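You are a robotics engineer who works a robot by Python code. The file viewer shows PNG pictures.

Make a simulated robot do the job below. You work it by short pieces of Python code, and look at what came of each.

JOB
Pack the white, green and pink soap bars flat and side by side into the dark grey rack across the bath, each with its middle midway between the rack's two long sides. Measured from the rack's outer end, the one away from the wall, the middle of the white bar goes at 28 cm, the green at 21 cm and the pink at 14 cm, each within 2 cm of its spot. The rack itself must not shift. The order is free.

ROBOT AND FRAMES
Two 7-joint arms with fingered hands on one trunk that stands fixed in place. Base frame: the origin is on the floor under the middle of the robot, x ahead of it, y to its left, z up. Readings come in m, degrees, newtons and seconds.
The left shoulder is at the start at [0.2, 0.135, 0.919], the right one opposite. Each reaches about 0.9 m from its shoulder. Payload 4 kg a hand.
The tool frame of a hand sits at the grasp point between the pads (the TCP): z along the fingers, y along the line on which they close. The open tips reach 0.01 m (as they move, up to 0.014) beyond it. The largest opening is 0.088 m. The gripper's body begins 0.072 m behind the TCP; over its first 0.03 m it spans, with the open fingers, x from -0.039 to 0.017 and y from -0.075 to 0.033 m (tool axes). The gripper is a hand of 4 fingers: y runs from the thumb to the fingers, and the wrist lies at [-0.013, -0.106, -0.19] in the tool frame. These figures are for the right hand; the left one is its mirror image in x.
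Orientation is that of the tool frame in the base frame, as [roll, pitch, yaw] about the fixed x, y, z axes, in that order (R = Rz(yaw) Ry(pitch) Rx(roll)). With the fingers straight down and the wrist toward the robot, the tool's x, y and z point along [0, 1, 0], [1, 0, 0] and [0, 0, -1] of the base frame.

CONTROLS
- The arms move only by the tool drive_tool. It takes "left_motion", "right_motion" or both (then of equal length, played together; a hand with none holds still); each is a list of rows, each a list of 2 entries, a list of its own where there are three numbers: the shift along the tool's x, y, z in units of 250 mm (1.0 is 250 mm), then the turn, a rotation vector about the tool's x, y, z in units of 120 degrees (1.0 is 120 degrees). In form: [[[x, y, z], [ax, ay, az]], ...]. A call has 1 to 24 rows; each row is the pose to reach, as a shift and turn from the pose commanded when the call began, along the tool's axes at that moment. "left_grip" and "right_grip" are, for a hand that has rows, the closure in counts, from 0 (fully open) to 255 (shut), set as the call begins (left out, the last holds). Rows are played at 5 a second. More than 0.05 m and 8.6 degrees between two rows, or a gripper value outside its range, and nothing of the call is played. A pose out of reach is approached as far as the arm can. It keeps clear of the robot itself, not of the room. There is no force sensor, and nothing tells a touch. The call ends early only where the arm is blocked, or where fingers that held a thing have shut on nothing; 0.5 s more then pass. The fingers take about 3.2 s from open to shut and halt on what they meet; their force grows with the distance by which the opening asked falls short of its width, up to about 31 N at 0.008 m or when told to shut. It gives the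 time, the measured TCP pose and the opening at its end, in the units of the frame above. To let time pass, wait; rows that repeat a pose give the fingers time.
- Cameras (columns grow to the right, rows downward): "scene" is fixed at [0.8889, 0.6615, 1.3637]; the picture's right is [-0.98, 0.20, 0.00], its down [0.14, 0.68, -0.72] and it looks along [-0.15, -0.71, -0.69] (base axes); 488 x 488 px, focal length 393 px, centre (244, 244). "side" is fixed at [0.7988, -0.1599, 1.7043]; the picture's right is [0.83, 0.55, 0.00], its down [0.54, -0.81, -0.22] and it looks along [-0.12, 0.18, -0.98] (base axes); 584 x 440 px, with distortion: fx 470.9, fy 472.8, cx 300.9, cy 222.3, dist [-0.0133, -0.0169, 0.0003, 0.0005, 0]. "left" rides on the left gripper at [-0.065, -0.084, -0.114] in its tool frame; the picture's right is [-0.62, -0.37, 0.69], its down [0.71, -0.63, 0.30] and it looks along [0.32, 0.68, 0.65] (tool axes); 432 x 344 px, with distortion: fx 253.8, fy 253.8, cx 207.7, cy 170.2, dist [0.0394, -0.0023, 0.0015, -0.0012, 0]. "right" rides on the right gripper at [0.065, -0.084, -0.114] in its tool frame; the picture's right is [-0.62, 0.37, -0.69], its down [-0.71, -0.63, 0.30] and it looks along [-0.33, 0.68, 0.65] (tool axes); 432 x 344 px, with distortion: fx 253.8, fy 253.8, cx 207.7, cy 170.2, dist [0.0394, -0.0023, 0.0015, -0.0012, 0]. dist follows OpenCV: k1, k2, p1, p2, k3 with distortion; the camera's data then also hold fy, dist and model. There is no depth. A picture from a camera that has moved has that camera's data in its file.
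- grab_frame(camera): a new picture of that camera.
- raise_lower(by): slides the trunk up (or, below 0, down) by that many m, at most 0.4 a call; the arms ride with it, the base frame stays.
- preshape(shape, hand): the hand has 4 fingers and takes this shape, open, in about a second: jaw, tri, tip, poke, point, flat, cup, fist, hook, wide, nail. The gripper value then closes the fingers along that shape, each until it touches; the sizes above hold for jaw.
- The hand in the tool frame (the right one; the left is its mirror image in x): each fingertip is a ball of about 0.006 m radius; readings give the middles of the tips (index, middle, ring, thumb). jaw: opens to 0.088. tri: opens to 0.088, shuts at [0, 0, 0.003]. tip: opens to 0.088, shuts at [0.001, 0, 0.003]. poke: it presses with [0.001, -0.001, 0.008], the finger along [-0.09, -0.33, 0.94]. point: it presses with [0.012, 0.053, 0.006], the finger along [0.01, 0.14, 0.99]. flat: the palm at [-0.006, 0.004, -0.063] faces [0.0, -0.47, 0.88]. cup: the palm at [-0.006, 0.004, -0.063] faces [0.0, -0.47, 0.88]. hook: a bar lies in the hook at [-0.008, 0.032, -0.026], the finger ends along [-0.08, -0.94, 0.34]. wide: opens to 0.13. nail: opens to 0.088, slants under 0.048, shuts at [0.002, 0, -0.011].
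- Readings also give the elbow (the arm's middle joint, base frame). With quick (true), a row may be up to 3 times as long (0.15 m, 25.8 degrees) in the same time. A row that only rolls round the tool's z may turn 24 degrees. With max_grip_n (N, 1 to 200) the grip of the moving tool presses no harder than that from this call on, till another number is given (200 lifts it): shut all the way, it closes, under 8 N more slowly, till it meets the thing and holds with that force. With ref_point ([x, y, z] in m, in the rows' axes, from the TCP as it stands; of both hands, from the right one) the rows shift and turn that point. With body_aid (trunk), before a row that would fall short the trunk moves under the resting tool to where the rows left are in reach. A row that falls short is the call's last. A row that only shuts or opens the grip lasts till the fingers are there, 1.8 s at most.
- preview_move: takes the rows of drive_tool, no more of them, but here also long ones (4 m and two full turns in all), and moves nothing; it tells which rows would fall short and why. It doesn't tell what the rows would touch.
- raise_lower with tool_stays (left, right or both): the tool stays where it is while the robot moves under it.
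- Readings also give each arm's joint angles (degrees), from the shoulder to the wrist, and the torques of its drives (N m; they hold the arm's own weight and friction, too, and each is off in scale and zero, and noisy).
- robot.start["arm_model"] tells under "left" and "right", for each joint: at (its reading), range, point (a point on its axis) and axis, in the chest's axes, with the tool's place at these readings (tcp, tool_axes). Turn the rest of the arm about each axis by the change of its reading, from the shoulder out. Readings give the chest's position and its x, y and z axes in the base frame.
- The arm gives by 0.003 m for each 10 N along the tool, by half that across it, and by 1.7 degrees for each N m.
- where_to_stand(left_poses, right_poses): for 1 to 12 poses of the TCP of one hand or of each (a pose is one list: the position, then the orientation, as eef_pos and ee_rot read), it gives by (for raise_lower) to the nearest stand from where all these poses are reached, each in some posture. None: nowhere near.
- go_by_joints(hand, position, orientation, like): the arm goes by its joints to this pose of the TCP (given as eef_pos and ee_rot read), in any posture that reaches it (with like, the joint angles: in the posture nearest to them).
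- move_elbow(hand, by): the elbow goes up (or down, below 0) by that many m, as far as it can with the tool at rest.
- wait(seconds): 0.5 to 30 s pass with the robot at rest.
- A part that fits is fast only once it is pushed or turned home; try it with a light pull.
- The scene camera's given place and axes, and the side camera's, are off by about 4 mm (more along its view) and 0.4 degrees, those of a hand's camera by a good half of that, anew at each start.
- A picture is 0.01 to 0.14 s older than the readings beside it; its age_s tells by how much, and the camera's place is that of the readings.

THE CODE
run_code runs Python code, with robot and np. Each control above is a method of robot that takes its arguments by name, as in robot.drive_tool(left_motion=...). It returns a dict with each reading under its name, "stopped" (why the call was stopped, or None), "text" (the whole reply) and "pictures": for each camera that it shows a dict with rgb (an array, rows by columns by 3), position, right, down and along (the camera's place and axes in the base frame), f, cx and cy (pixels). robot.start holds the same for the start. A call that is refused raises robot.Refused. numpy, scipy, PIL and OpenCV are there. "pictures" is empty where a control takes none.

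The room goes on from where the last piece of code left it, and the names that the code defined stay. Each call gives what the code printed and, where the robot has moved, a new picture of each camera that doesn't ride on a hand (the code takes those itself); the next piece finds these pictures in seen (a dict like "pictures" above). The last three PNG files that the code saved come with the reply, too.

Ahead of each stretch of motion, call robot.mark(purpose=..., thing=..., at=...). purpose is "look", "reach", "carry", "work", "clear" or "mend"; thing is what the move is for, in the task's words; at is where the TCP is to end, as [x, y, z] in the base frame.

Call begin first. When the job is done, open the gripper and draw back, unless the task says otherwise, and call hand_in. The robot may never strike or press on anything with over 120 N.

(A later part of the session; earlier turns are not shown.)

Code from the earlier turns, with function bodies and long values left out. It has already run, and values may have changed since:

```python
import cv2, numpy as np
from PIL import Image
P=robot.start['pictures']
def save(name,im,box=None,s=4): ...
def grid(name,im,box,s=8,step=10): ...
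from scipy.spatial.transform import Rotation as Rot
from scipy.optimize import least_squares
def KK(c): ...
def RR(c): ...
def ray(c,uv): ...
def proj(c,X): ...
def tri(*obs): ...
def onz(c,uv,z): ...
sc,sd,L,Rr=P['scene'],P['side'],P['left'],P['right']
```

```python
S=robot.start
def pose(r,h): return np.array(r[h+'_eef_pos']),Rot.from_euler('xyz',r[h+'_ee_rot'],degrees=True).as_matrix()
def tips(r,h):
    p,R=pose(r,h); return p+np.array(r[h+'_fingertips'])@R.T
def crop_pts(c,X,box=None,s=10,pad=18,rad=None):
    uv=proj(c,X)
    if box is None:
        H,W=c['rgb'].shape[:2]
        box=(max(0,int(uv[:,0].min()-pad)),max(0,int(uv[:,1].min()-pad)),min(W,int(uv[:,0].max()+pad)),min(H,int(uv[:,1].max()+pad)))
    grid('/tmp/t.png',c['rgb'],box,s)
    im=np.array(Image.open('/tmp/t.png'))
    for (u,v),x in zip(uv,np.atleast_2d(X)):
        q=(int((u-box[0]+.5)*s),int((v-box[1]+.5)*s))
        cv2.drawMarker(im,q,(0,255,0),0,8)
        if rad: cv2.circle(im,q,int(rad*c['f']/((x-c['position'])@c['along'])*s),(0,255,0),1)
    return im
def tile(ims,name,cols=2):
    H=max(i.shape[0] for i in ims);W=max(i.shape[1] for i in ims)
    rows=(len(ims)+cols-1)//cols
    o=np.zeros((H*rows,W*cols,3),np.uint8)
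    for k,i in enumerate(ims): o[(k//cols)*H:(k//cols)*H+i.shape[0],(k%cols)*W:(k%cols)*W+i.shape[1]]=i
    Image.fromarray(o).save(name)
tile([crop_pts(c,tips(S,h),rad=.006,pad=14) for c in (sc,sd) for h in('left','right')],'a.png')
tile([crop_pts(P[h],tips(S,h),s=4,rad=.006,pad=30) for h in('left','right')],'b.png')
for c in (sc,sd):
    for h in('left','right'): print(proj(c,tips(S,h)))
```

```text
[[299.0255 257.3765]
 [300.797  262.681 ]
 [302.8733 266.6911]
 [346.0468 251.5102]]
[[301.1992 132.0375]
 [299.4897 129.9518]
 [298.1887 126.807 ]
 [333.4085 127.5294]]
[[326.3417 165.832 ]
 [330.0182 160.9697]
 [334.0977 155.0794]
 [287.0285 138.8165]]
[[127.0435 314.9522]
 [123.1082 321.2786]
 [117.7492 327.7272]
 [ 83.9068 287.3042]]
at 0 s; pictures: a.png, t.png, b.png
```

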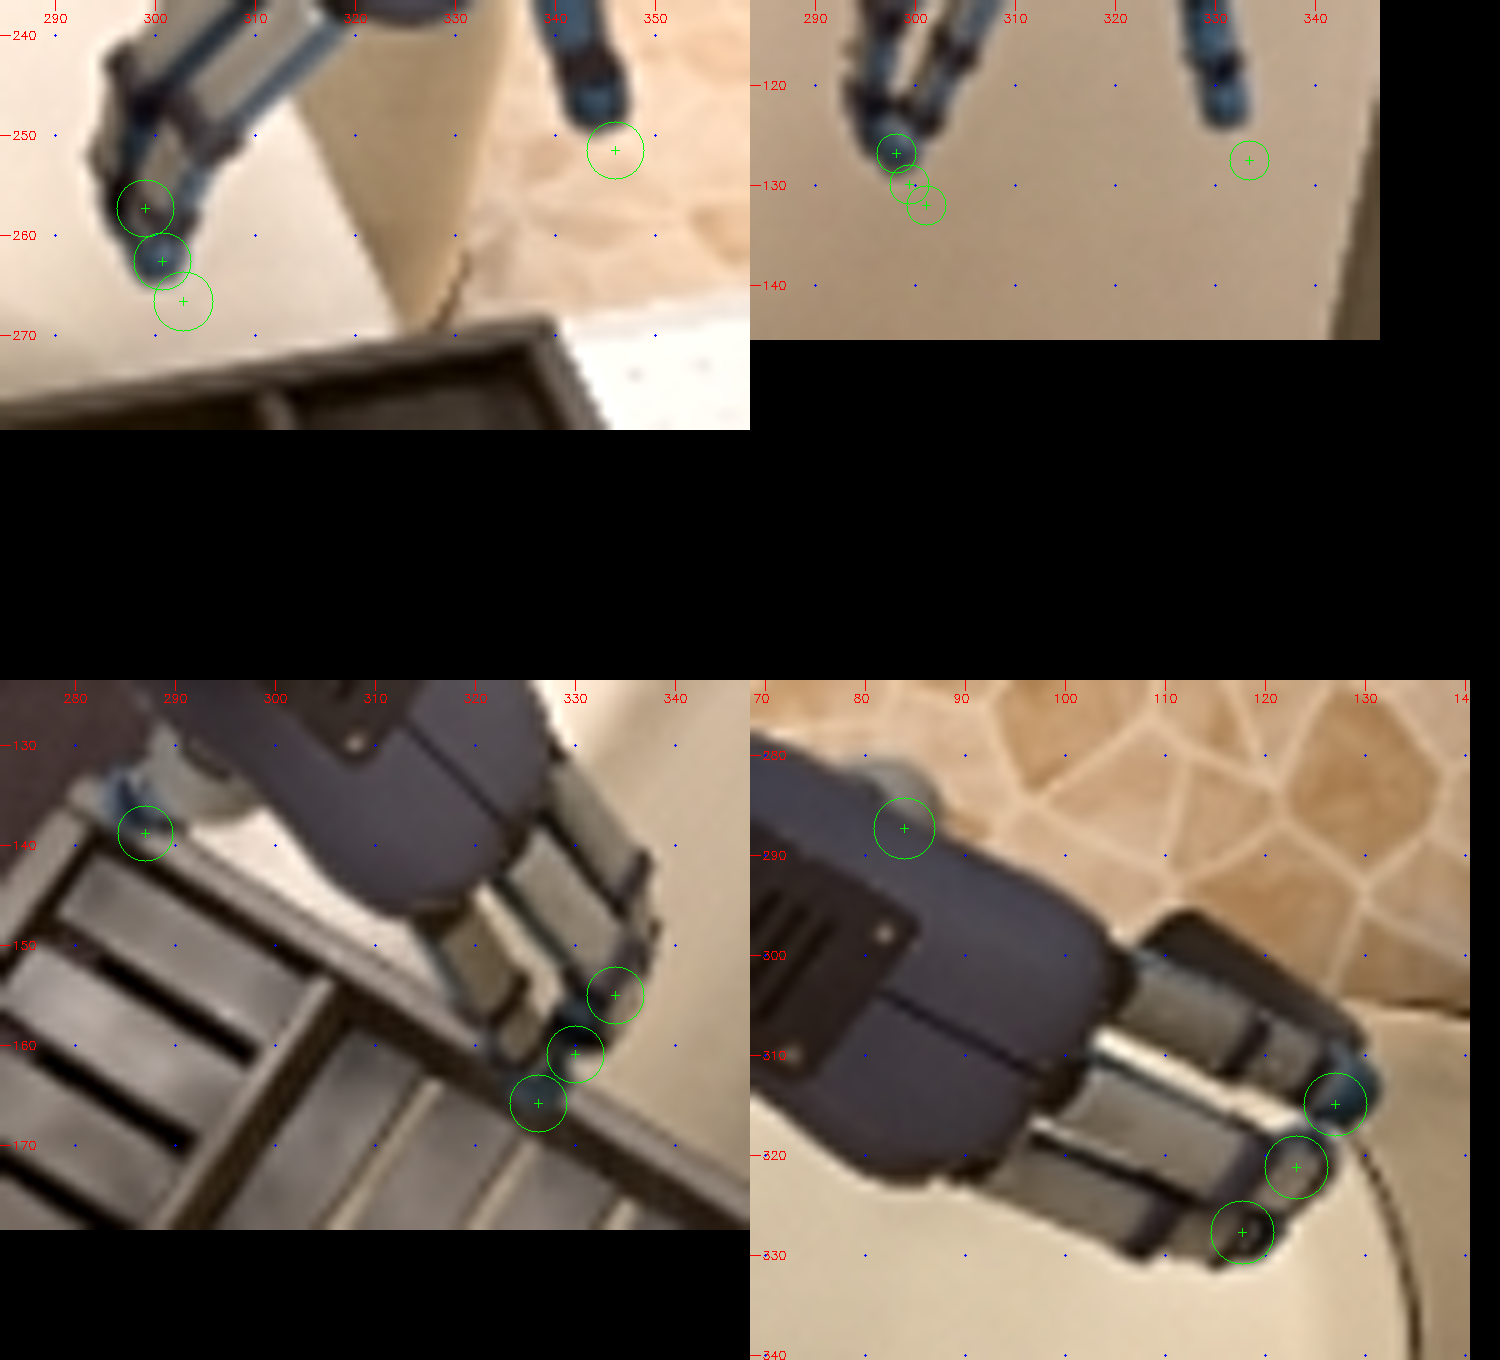

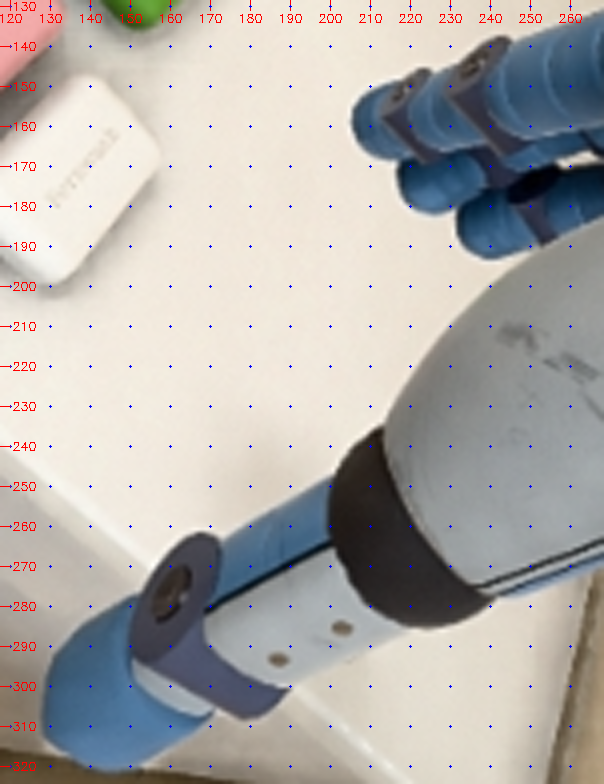

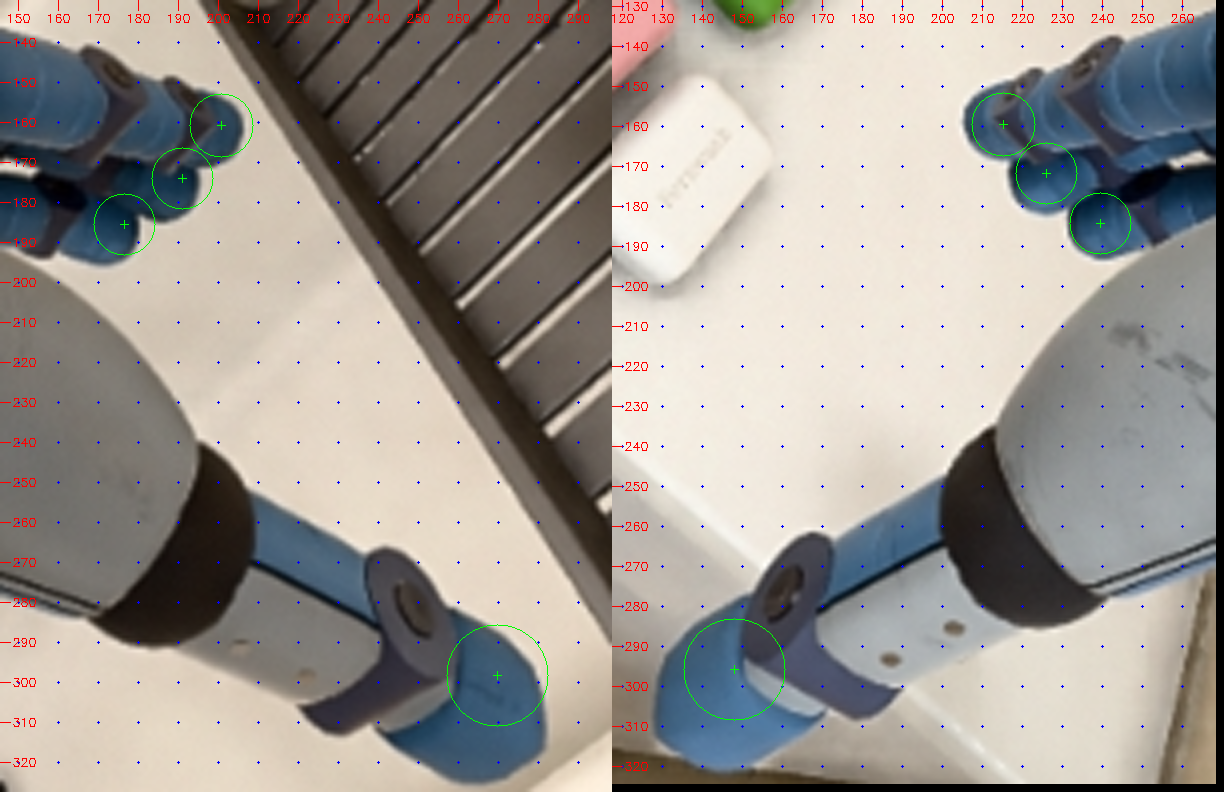

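```python
def corr(c,d):
    c2=dict(c); R=Rot.from_rotvec(d[3:]).as_matrix()@RR(c)   # camera-frame correction
    c2['position']=np.array(c['position'])+RR(c).T@d[:3]; c2['right'],c2['down'],c2['along']=R; return c2
names=['scene','side','left','right']
TL,TR=tips(S,'left'),tips(S,'right')
known=[('scene',sc,TL[3],(344,246.7),.7),('scene',sc,TL[2],(300.1,262.1),.7),('scene',sc,TR[3],(331,122.2),.7),('scene',sc,TR[0],(298.5,126.7),.7),
('side',sd,TL[0],(326,163.8),.7),('side',sd,TL[3],(285.9,136.3),1.2),('side',sd,TR[0],(128.3,313.5),.7),
('left',L,TL[0],(198,162.5),1.5),('left',L,TL[1],(187,176),1.5),('left',L,TL[2],(171.5,187),1.5),
('right',Rr,TR[0],(214,159.5),1.5),('right',Rr,TR[1],(225.5,173),1.5),('right',Rr,TR[2],(240,184.5),1.5)]
pts={'green':[('scene',sc,(229.3,202.8)),('side',sd,(246,355)),('right',Rr,(159.5,112))],
'pink':[('side',sd,(213.8,318.5)),('right',Rr,(111.2,133.5))],
'white':[('scene',sc,(263.5,190.3)),('side',sd,(192.5,340)),('right',Rr,(138.5,170.2))],
'c-':[('scene',sc,(339.5,268)),('side',sd,(245.2,182.3))],
'c+':[('scene',sc,(364.3,315.5)),('side',sd,(280.7,132.7))],
'd+':[('scene',sc,(328.3,318.5)),('side',sd,(305.2,153.3)),('left',L,(322,304.5))],
'd-':[('scene',sc,(311.2,275.8)),('side',sd,(275.2,196.3))],
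'lotion':[('scene',sc,(155,278)),('side',sd,(453.5,229.5)),('left',L,(119,51))],
'brown':[('scene',sc,(115.2,289)),('side',sd,(461.5,290))],
'wcap':[('scene',sc,(49.5,243.5)),('side',sd,(536,304))],
'far-':[('scene',sc,(55.5,314.5)),('side',sd,(498,346))],
}
def BA():
    keys=list(pts); X0=np.array([tri(*[(c,uv) for n,c,uv in pts[k]])[0] for k in keys])
    def res(v):
        D={n:v[6*i:6*i+6] for i,n in enumerate(names)}; X=v[24:].reshape(-1,3); r=[]
        for n in names:
            sg=np.array([.003,.003,.005]+[np.radians(.35)]*3)*(1 if n in('scene','side') else .6); r+=list(D[n]/sg)
        for n,c,x,uv,s in known: r+=list((proj(corr(c,D[n]),x)[0]-uv)/s)
        for k,x in zip(keys,X):
            for n,c,uv in pts[k]: r+=list((proj(corr(c,D[n]),x)[0]-uv)/(.5 if n in('scene','side') else .9))
        return np.array(r)
    o=least_squares(res,np.r_[np.zeros(24),X0.ravel()],loss='soft_l1',x_scale=.005)
    D={n:o.x[6*i:6*i+6] for i,n in enumerate(names)};X=dict(zip(keys,o.x[24:].reshape(-1,3)))
    cov=np.linalg.inv(o.jac.T@o.jac); sig=np.sqrt(np.diag(cov))[24:].reshape(-1,3)
    for n in names: print(n,D[n][:3],np.degrees(D[n][3:]))
    for k,s in zip(keys,sig): print(k,X[k],s,[np.round(proj(corr(c,D[n]),X[k])[0]-uv,1) for n,c,uv in pts[k]])
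    print([np.round(proj(corr(c,D[n]),x)[0]-uv,1) for n,c,x,uv,s in known])
    return D,X
D,X=BA()
C={n:corr(P[n],D[n]) for n in names}
```

```text
scene [-0.001  -0.     -0.0004] [ 0.7111 -0.4516  0.1015]
side [-0.0017 -0.0013  0.0011] [ 0.3875 -0.1039 -0.3113]
left [ 0.0022 -0.001   0.0018] [ 0.0116 -0.0643 -0.01  ]
right [ 0.0004 -0.0002  0.0009] [ 0.0247 -0.0346 -0.0022]
green [ 0.7298 -0.2812  0.6011] [0.0014 0.0015 0.0022] [array([-0.2, -0. ]), array([-0. , -0.2]), array([0.2, 0.3])]
pink [ 0.6223 -0.2557  0.6001] [0.0014 0.0013 0.0029] [array([-0.,  0.]), array([-0., -0.])]
white [ 0.6097 -0.3212  0.6016] [0.0012 0.0013 0.0022] [array([ 0.1, -0. ]), array([0. , 0.1]), array([ 0., -0.])]
c- [0.5013 0.0497 0.6094] [0.0014 0.0014 0.0025] [array([ 0.1, -0. ]), array([0.1, 0.1])]
c+ [0.5029 0.2023 0.6127] [0.0015 0.0014 0.0025] [array([-0.1,  0. ]), array([-0.1, -0.1])]
d+ [0.5839 0.1903 0.6079] [0.0013 0.0011 0.0022] [array([ 0.5, -0.1]), array([0.2, 0.8]), array([-0.2,  0.1])]
d- [0.5816 0.0603 0.6096] [0.0013 0.0013 0.0024] [array([ 0.1, -0. ]), array([0., 0.])]
lotion [0.9487 0.1573 0.7996] [0.0013 0.0012 0.0015] [array([-0.1, -0.1]), array([-0.1, -0. ]), array([-0. ,  0.2])]
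brown [1.0427 0.0865 0.7044] [0.0016 0.0016 0.0024] [array([0.1, 0. ]), array([0.1, 0.1])]
wcap [1.1239 0.0967 0.8666] [0.0019 0.0018 0.0023] [array([-0.8, -0. ]), array([-0.6, -0.2])]
far- [1.1997 0.047  0.602 ] [0.0023 0.002  0.0032] [array([0.5, 0. ]), array([0.4, 0.2])]
[array([-0.8,  0.1]), array([ 0. , -0.2]), array([0. , 0.4]), array([0.3, 0.3]), array([ 0.1, -0.8]), array([ 0.6, -0.2]), array([-0.8, -0. ]), array([-0.6, -0.5]), array([ 0.7, -0.5]), array([ 1.5, -0. ]), array([0.7, 0.3]), array([ 0.1, -1. ]), array([-0.8,  0.1])]
at 0 s; pictures: none, as the robot has not moved
```

```python
def ortho(c,z,xr,yr,res=.0005,step=.02):
    xs=np.arange(xr[0],xr[1],res);ys=np.arange(yr[1],yr[0],-res)
    G=np.stack(np.meshgrid(xs,ys),-1);G=np.concatenate([G,np.full(G.shape[:2]+(1,),z)],-1)
    q=(G.reshape(-1,3)-c['position'])@RR(c).T
    x=q[:,0]/q[:,2];y=q[:,1]/q[:,2];k1,k2,p1,p2,k3=c.get('dist',np.zeros(5));r2=x*x+y*y;rad=1+k1*r2+k2*r2*r2
    xd=x*rad+2*p1*x*y+p2*(r2+2*x*x);yd=y*rad+p1*(r2+2*y*y)+2*p2*x*y
    K=KK(c);u=K[0,0]*xd+K[0,2];v=K[1,1]*yd+K[1,2];u[(q[:,2]<=0)|(r2>3)]=-100
    im=cv2.remap(c['rgb'],u.reshape(G.shape[:2]).astype(np.float32),v.reshape(G.shape[:2]).astype(np.float32),cv2.INTER_CUBIC)
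    if step:
      for x in np.arange(np.ceil(xr[0]/step)*step,xr[1],step):
        X_=int(round((x-xr[0])/res)); cv2.putText(im,'%d'%round(x*100),(X_-8,12),0,.38,(255,0,0),1)
        for y in np.arange(np.ceil(yr[0]/step)*step,yr[1],step):
            Y=int(round((yr[1]-y)/res)); cv2.circle(im,(X_,Y),1,(0,80,255),-1); cv2.putText(im,'%d'%round(y*100),(0,Y+4),0,.38,(255,0,0),1)
    return im
tile([ortho(C[n],.609,(.47,1.23),(.02,.23)) for n in('scene','side','left')],'a.png',1)
tile([ortho(C[n],.582,(.47,1.23),(.02,.23)) for n in('scene','side','left')],'b.png',1)
tile([ortho(C[n],.589,(.5,.85),(-.38,-.12)) for n in('scene','side','right')],'c.png',2)
```

```text
at 0 s; pictures: a.png, b.png, c.png
```

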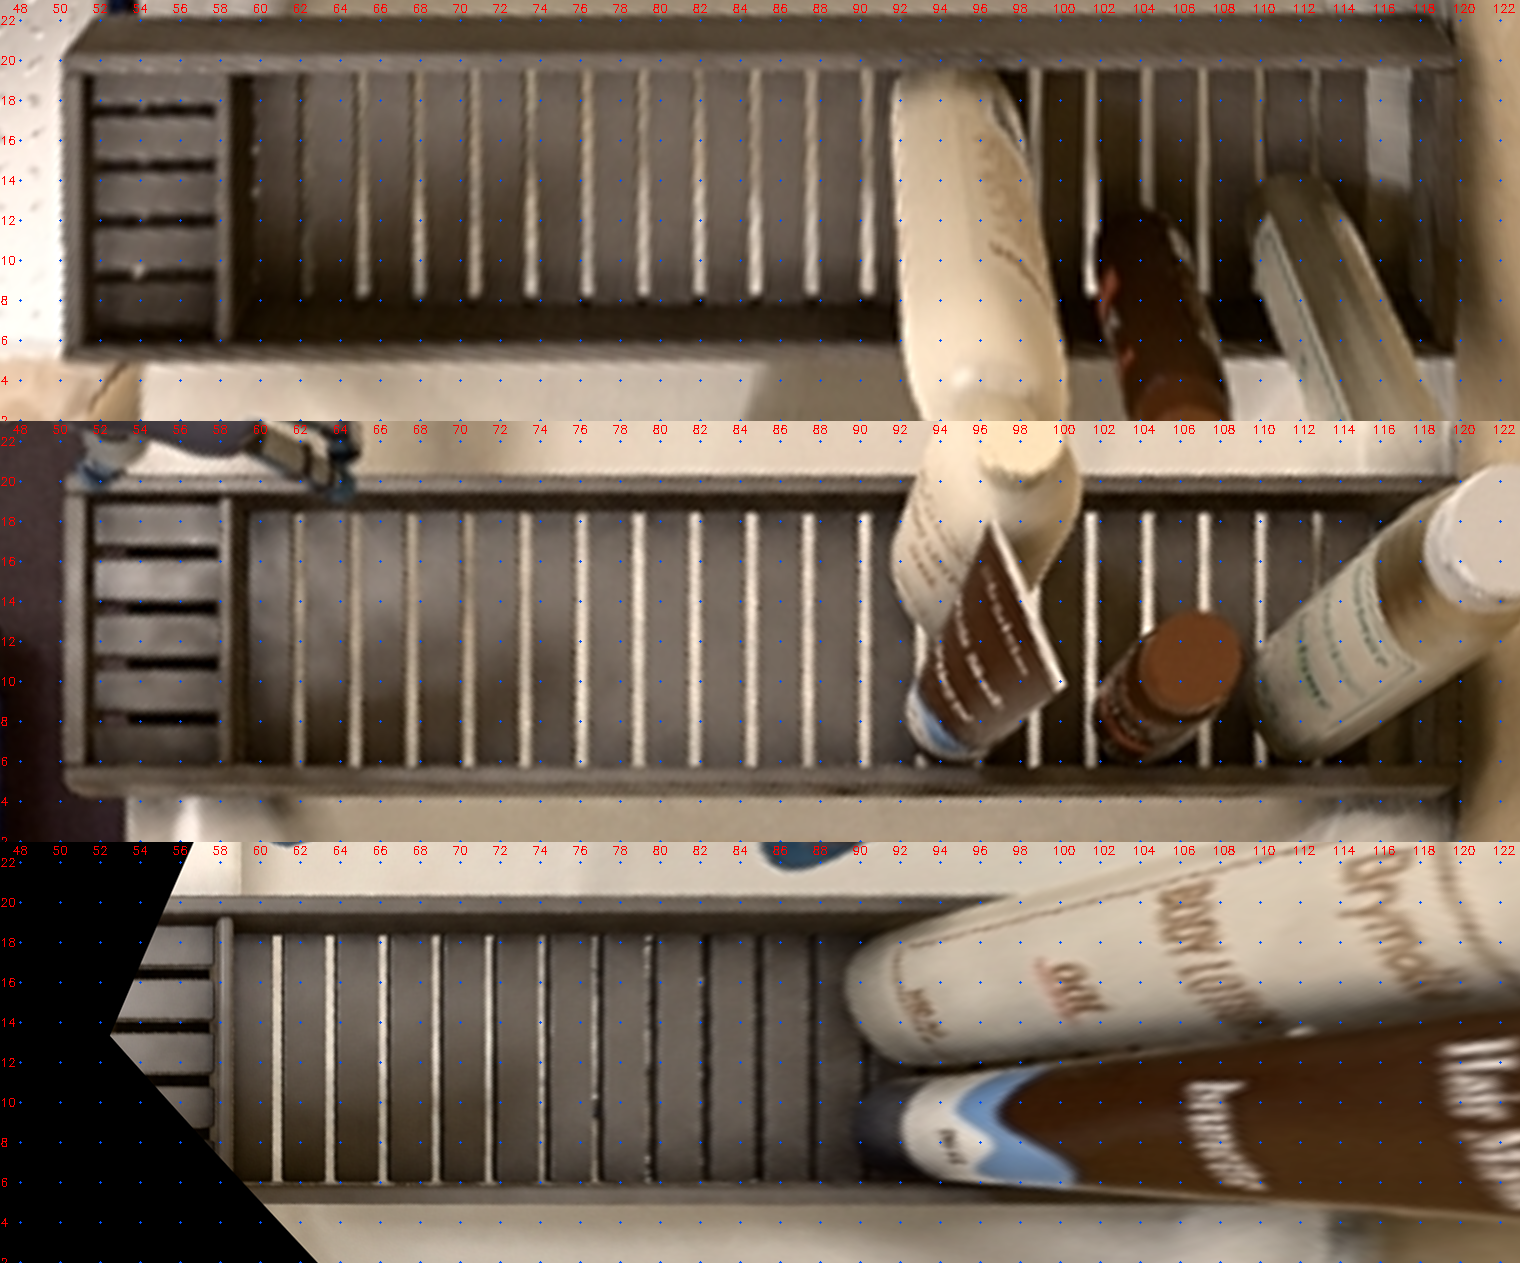

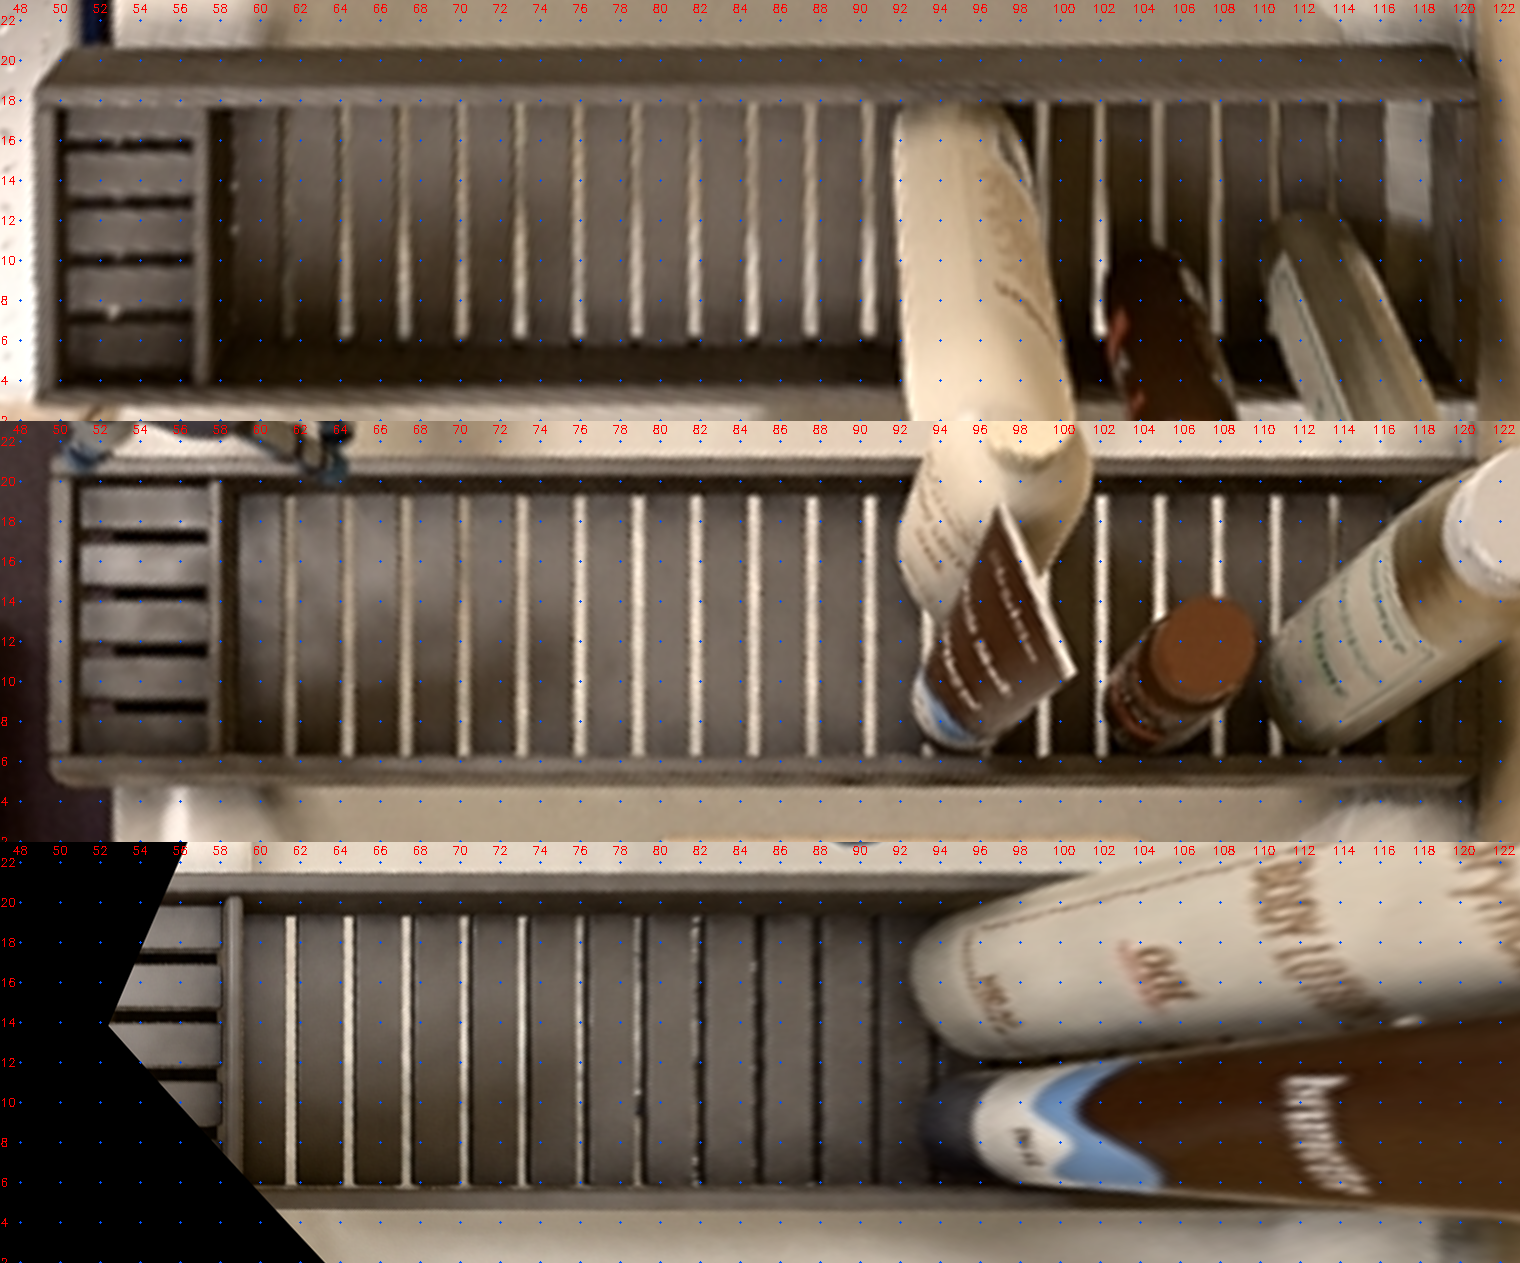

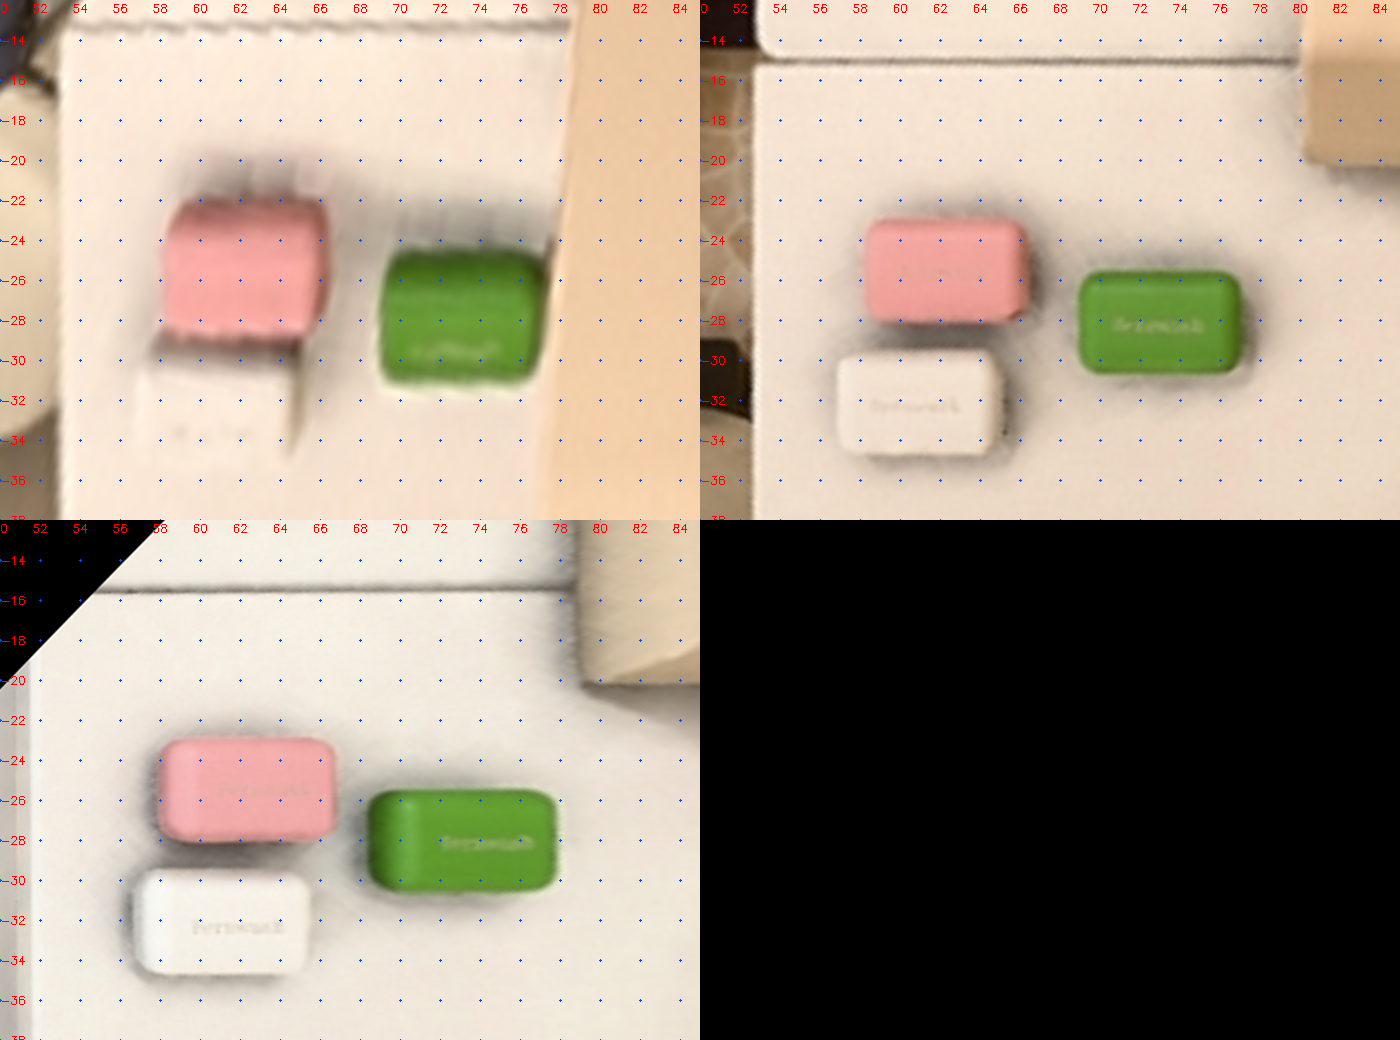

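```python
from scipy.ndimage import map_coordinates
from scipy.spatial import ConvexHull
def lab(c): return cv2.cvtColor(c['rgb'].astype(np.float32)/255,cv2.COLOR_RGB2LAB)
def edgepts(c,col,seed,n=60):
    A=lab(c)[...,1]*(1 if col=='pink' else -1)
    uv=proj(c,seed)[0]; out=[]
    for t in np.linspace(0,2*np.pi,n,endpoint=False):
        s=np.arange(0,120,.1);p=uv+np.outer(s,[np.cos(t),np.sin(t)])
        a=map_coordinates(A,[p[:,1],p[:,0]],order=1,mode='nearest')
        i=np.argmax(a<a[0]*.45); 
        hi=a[max(0,i-25)];lo=a[min(len(a)-1,i+25)];j=max(0,i-25)+np.argmax(a[max(0,i-25):]<(hi+lo)/2)
        out.append(p[j])
    return np.array(out)
def raydist(c,uvs,ctr,R,half,r):
    # signed distance between each pixel ray and a rounded box
    p=cv2.undistortPoints(np.array(uvs,float)[:,None],KK(c),np.array(c.get('dist',np.zeros(5)),float))[:,0]
    d=np.c_[p,np.ones(len(p))]@RR(c);d/=np.linalg.norm(d,axis=1)[:,None];d=d@R;o=(c['position']-ctr)@R
    t=-(d@o);lo=t-.08;hi=t+.08
    def f(t):
        q=np.abs(o+d*t[:,None])-(half-r);return np.linalg.norm(np.maximum(q,0),axis=1)+np.minimum(q.max(1),0)-r
    for _ in range(45):
        a=lo+(hi-lo)/3;b=hi-(hi-lo)/3;m=f(a)<f(b);hi=np.where(m,b,hi);lo=np.where(m,lo,a)
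    return f(lo)/lo*c['f']
def Rz(a): return Rot.from_euler('z',a,degrees=True).as_matrix()
for col in('green','pink'):
    E={n:edgepts(C[n],col,X[col]-[0,0,.01]) for n in('scene','side','right')}
    def res(v): return np.concatenate([raydist(C[n],E[n],v[:3],Rz(v[3]*100),v[4:7]/2,v[7]) for n in E])
    o=least_squares(res,np.r_[X[col]-[0,0,.013],0,.08,.05,.026,.008],loss='soft_l1',f_scale=.4,x_scale=.001,diff_step=None)
    print(col,o.x,'yaw',o.x[3]*100,np.std(o.fun))
# ledge height from the seam
for z in(.570,.573,.576,.579):
    print(z,onz(C['scene'],(260,235.2),z),onz(C['side'],(260,293.6),z))
# rack floor: far upper edge of each gap
for z in(.580,.583,.586):
    print(z,[round(onz(C['left'],uv,z)[0],4) for uv in[(360,239.5),(326,188.7),(290,158)]],[round(onz(C['side'],uv,z)[0],4) for uv in[(302,184.7),(332,203)]])
tile([ortho(C[n],.584,(.58,.92),(.04,.21),.00025) for n in('side','left')],'a.png',1)
grid('b.png',sc['rgb'],(100,165,240,300),7)
grid('c.png',sd['rgb'],(280,250,450,410),6)
```

```text
green [ 0.73   -0.2804  0.5886  0.0025  0.0815  0.0515  0.0254  0.0125] yaw 0.2491666104130029 0.26634071136460225
pink [ 0.6227 -0.2548  0.5887  0.0009  0.0812  0.0524  0.029   0.0128] yaw 0.09165297657238672 0.16533880570685514
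0.57 [ 0.6617 -0.1518  0.57  ] [ 0.6764 -0.1506  0.57  ]
0.573 [ 0.6626 -0.1487  0.573 ] [ 0.6768 -0.1506  0.573 ]
0.576 [ 0.6635 -0.1457  0.576 ] [ 0.6771 -0.1507  0.576 ]
0.579 [ 0.6643 -0.1426  0.579 ] [ 0.6774 -0.1507  0.579 ]
0.58 [np.float64(0.6165), np.float64(0.6844), np.float64(0.7551)] [np.float64(0.615), np.float64(0.7024)]
0.583 [np.float64(0.6158), np.float64(0.683), np.float64(0.7531)] [np.float64(0.6154), np.float64(0.7026)]
0.586 [np.float64(0.615), np.float64(0.6816), np.float64(0.751)] [np.float64(0.6159), np.float64(0.7029)]
at 0 s; pictures: a.png, b.png, c.png
```

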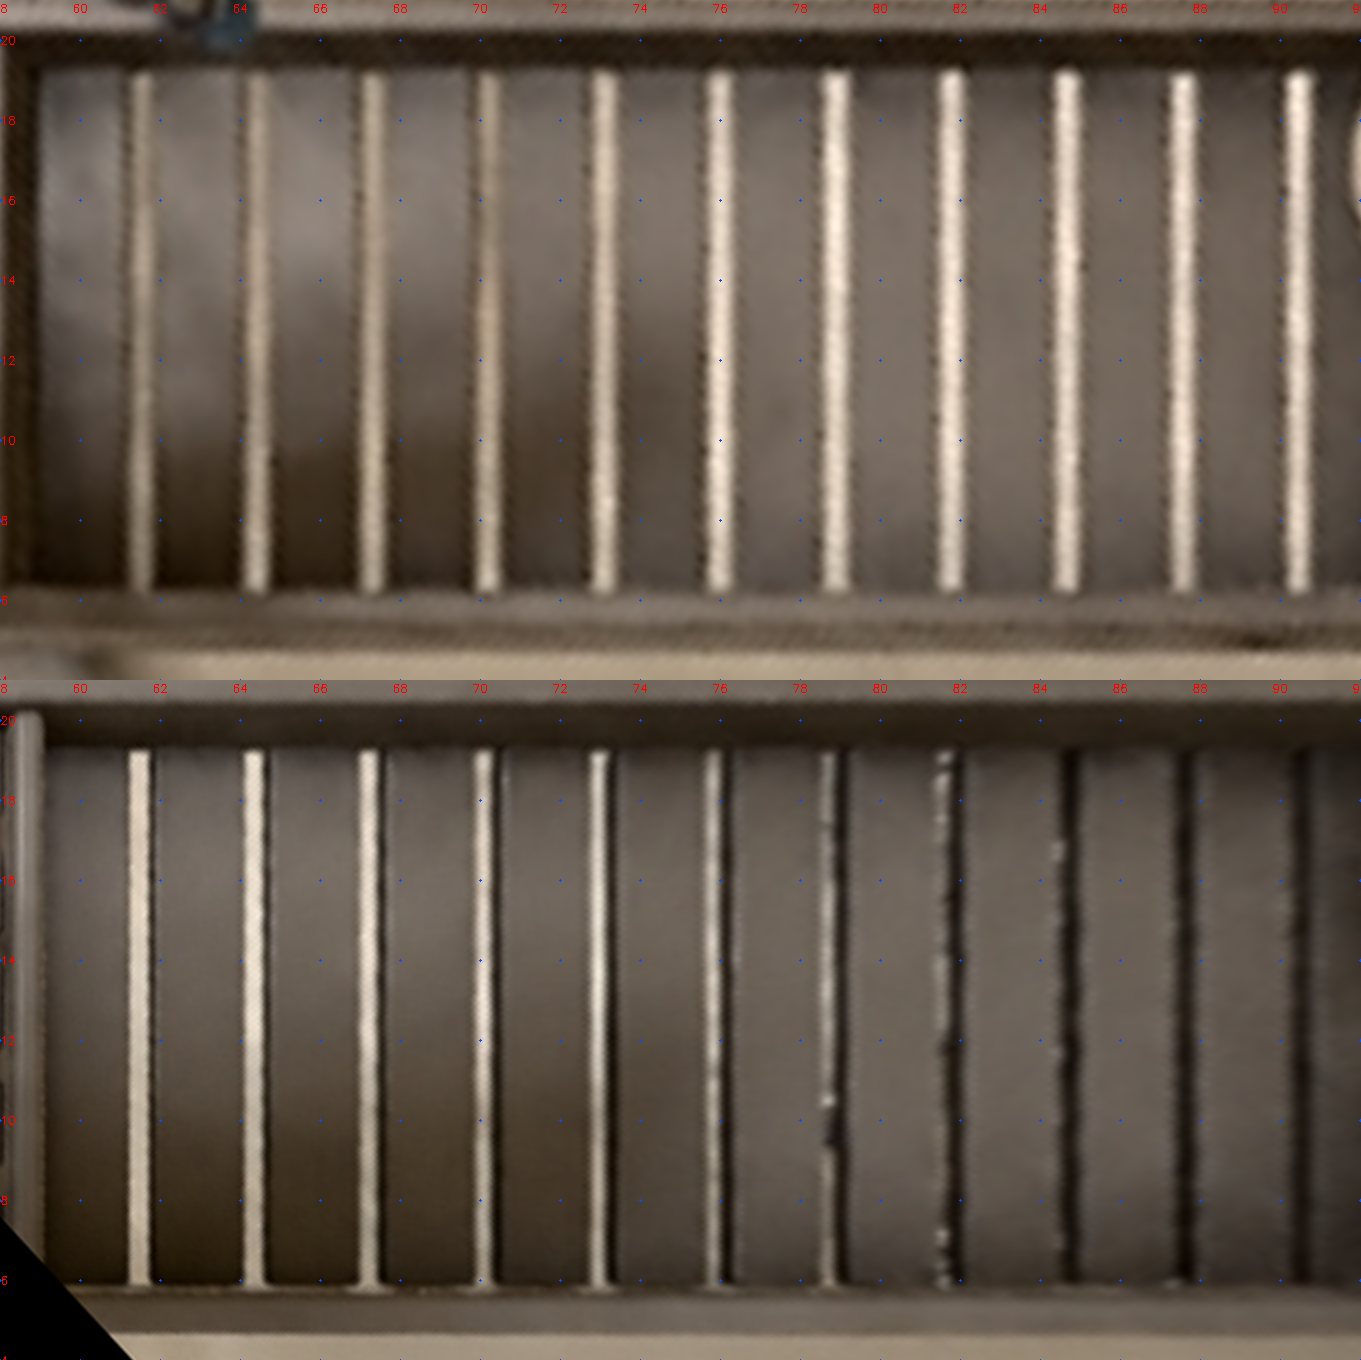

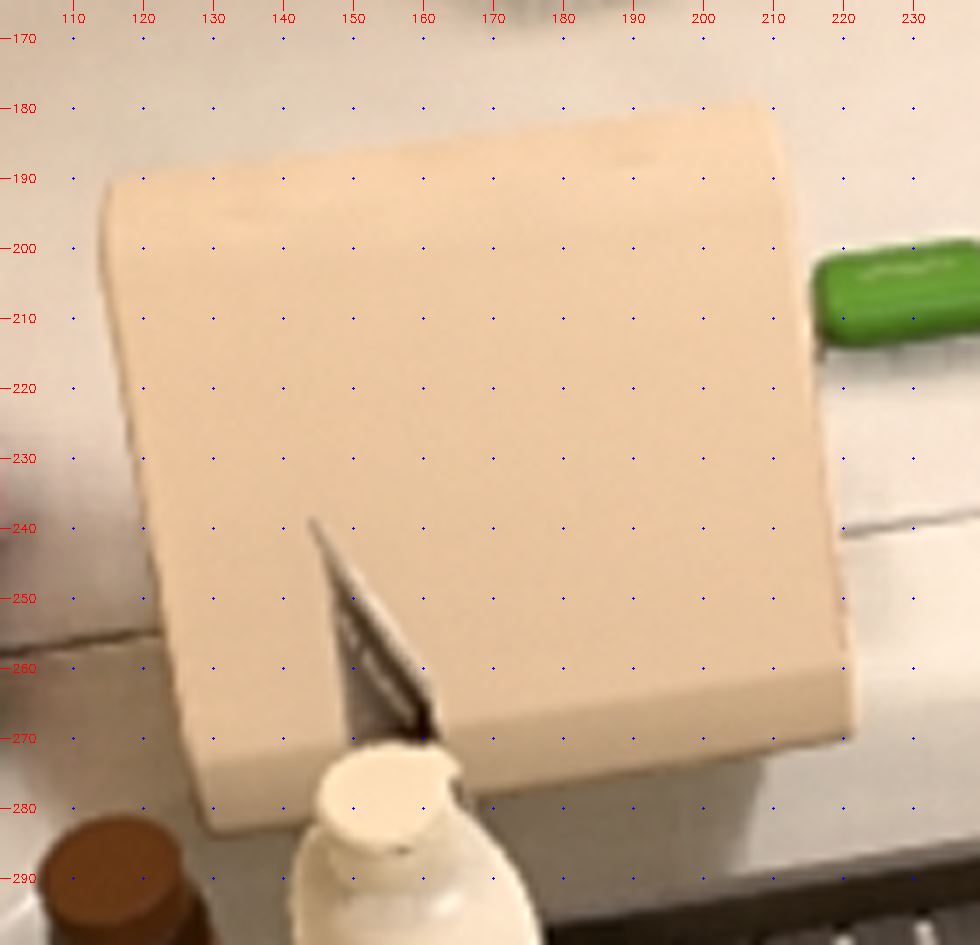

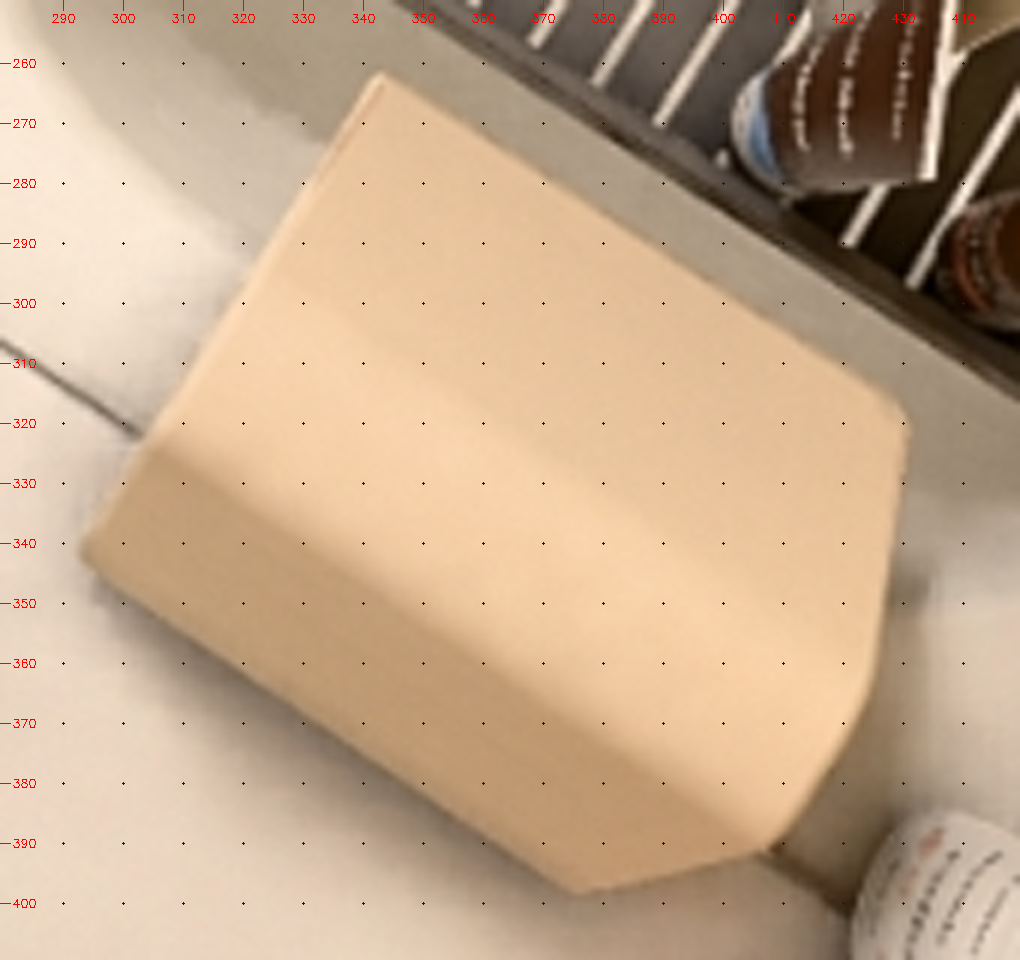

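```python
print('pillow front',tri((C['scene'],(221,260)),(C['side'],(343,261.5))))
print('pillow top',tri((C['scene'],(115,191)),(C['side'],(410,388))))
print('screen foot',onz(C['side'],(377,43),.576))
from scipy.interpolate import PchipInterpolator, CubicSpline
def Ry(yaw): return Rot.from_euler('xyz',[180,0,yaw],degrees=True).as_matrix()
cmd={h:np.r_[S[h+'_eef_pos'],90.] for h in('left','right')}
def path(h,wps,n=None,vmax=.04,wmax=7.5,ease=.6):
    W=np.array([cmd[h]]+[np.array(w,float) for w in wps])
    cost=lambda d: np.maximum(np.linalg.norm(d[:,:3],axis=1)/vmax,np.abs(d[:,3])/wmax)
    s=np.r_[0,np.cumsum(np.sqrt(cost(np.diff(W,axis=0))))]
    Q=PchipInterpolator(s,W)(np.linspace(0,s[-1],600)); a=np.r_[0,np.cumsum(cost(np.diff(Q,axis=0)))]
    def prof(n):
        k=np.arange(n); v=np.minimum(1,np.minimum((k+1)/2.5,(n-k-.3)/3.2)); return v
    if n is None:
        n=2
        while prof(n).sum()<a[-1]: n+=1
    u=np.cumsum(prof(n));u=u/u[-1]*a[-1]
    return np.stack([np.interp(u,a,Q[:,i]) for i in range(4)],1)
def rows(h,Q):
    R0=Ry(cmd[h][3]);return [[list((q[:3]-cmd[h][:3])@R0/.25),list(np.degrees(Rot.from_matrix(R0.T@Ry(q[3])).as_rotvec())/120)] for q in Q]
def drive(right=None,left=None,**kw):
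    global last
    if right is not None: kw['right_motion']=rows('right',right)
    if left is not None: kw['left_motion']=rows('left',left)
    last=r=robot.drive_tool(**kw)
    for h,Q in(('right',right),('left',left)):
        if Q is not None:
            cmd[h]=np.array(Q[-1]);print(h,'t',r['t'],'cmd',cmd[h],'got',r[h+'_eef_pos'],r[h+'_ee_rot'],'open',r[h+'_opening'],'stopped',r['stopped'])
    return r
YC=.126;XE=.502
poses=[[.61,-.316,.587,180,0,90],[.73,-.275,.587,180,0,90],[.623,-.25,.587,180,0,90]]+[[XE+d-.005,YC,.596,180,0,180] for d in(.28,.21,.14)]
print(robot.where_to_stand(right_poses=poses)['text'])
seq=np.array([[.61,-.316,.65,90],[.61,-.316,.587,90],[.61,-.316,.66,90],[.66,-.08,.69,135],[.777,YC,.66,180],[.777,YC,.596,180],[.777,YC,.66,180],[.68,-.1,.68,135],[.73,-.275,.65,90],[.73,-.275,.587,90],[.68,-.1,.68,135],[.637,YC,.596,180]])
print(robot.preview_move(right_motion=rows('right',seq))['text'])
print(robot.preview_move(left_motion=rows('left',np.array([[.49,.34,.82,60]])))['text'])
```

```text
pillow front (array([0.8017, 0.0079, 0.6607]), [array([ 0.2, -0. ]), array([0.2, 0.2])])
pillow top (array([ 1.0284, -0.1437,  0.792 ]), [array([ 0.2, -0. ]), array([0.1, 0.1])])
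screen foot [0.5674 0.5686 0.576 ]
by: -0.1
every row is in reach
right fingertips at the last pose, as now bent (base frame): [[0.632, 0.174, 0.594], [0.646, 0.175, 0.593], [0.66, 0.175, 0.596], [0.636, 0.075, 0.595]]
every row is in reach
left fingertips at the last pose, as now bent (base frame): [[0.529, 0.313, 0.82], [0.537, 0.324, 0.819], [0.544, 0.336, 0.822], [0.446, 0.366, 0.821]]
at 0 s; pictures: scene, side
```

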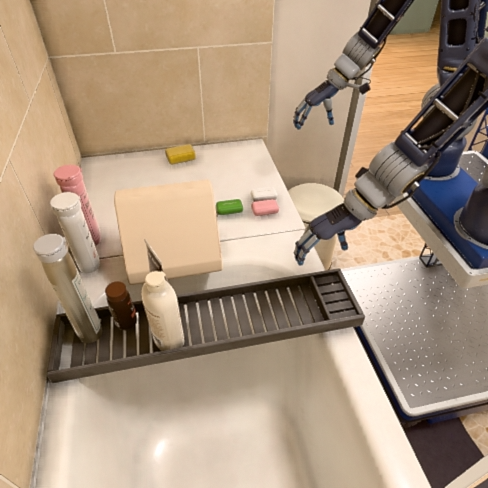

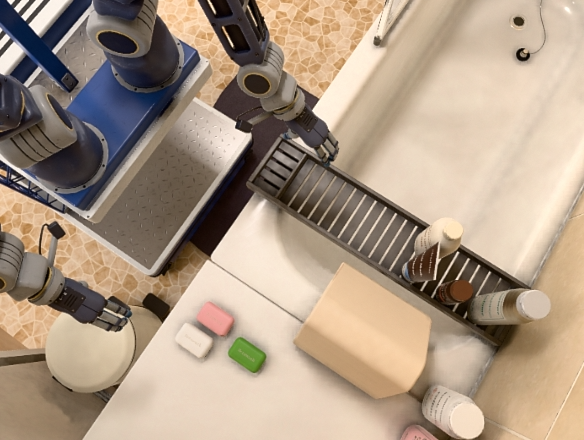

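```python
bars={'white':np.array([.610,-.3206,.5885]),'green':np.array([.730,-.2805,.5885]),'pink':np.array([.6226,-.255,.5885])}
g=bars['white']+[0,.005,0]
robot.mark(purpose='reach',thing='white soap bar',at=[g[0],g[1],.587])
Q=path('right',[[g[0]-.012,g[1],.69,90],[g[0],g[1],.625,90]],vmax=.035)
QL=path('left',[[.49,.34,.82,60]],n=len(Q))
print(len(Q))
drive(Q,QL,right_grip=0)
def grab(n): return corr(robot.grab_frame(camera=n)['pictures'][n],D[n])
HALF=np.array([.0403,.0255,.0135])
def outline(c,ctr,yaw,R=None):
    r=.011;rng=np.random.default_rng(0);d=rng.normal(size=(3000,3));d/=np.linalg.norm(d,axis=1)[:,None]
    Pn=(np.sign(d)*(HALF-r)+d*r)@(Rz(yaw) if R is None else R).T+ctr;uv=proj(c,Pn);return uv[ConvexHull(uv).vertices]
def overlay(c,items,pts_=None,s=3,box=None):
    H,W=c['rgb'].shape[:2];box=box or(0,0,W,H)
    im=cv2.resize(c['rgb'][box[1]:box[3],box[0]:box[2]],None,fx=s,fy=s,interpolation=cv2.INTER_CUBIC).copy()
    for ctr,yaw in items: cv2.polylines(im,[np.round((outline(c,ctr,yaw)-box[:2]+.5)*s).astype(np.int32)],True,(255,0,0),1)
    if pts_ is not None:
        for uv in proj(c,pts_): cv2.drawMarker(im,tuple(int(t) for t in(uv-box[:2]+.5)*s),(0,255,0),0,10)
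    return im
cr=grab('right')
Image.fromarray(overlay(cr,[(b,0) for b in bars.values()],np.r_[tips(last,'right'),tips(last,'right')-[0,0,.038]])).save('a.png')
print(last['text'])
```

```text
10
right t 3.1 cmd [ 0.61   -0.3156  0.625  90.    ] got [0.6104, -0.315, 0.6258] [-179.7, 0.0, 89.9] open 0.0878 stopped None
left t 3.1 cmd [ 0.49  0.34  0.82 60.  ] got [0.4889, 0.3432, 0.8206] [180.0, -0.2, 59.9] open 0.0876 stopped None
t: 3.1
left_eef_pos: [0.4889, 0.3432, 0.8206]
left_ee_rot: [180.0, -0.2, 59.9]
left_opening: 0.0876
left_shape: jaw
left_fingertips: [[-0.0048, 0.0494, 0.0012], [0.0087, 0.0498, 0.0028], [0.0229, 0.0504, -0.0005], [-0.0005, -0.0502, 0.0006]]
left_joint angles: [115.7, 47.6, 82.9, 131.2, -25.6, 29.0, -51.2]
left_joint torques: [-0.52, -8.58, 3.59, -3.39, 0.22, -0.22, 0.04]
left_elbow: [0.1161, 0.3934, 1.1565]
right_eef_pos: [0.6104, -0.315, 0.6258]
right_ee_rot: [-179.7, 0.0, 89.9]
right_opening: 0.0878
right_shape: jaw
right_fingertips: [[0.0045, 0.0493, 0.0021], [-0.0087, 0.0502, 0.0023], [-0.0229, 0.0499, -0.0003], [-0.0003, -0.05, 0.0014]]
right_joint angles: [13.7, 50.9, -21.3, 126.5, 134.1, 43.2, -155.3]
right_joint torques: [-0.08, -13.25, -2.2, -1.59, 0.11, 0.33, 0.04]
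right_elbow: [0.49, -0.2237, 1.1187]
left joints allow a turn about the tool's z of: [180.0, -60.0]
right joints allow a turn about the tool's z of: [360.0, -210.0]
trunk travel left (down, up): [-0.374, 0.396]
chest position: [0.2018, -0.0005, 0.9174]
chest axes: [[1.0, 0.0, -0.0012], [0.0, 1.0, -0.0002], [0.0012, 0.0002, 1.0]]
at 3 s; pictures: scene, side, a.png
```

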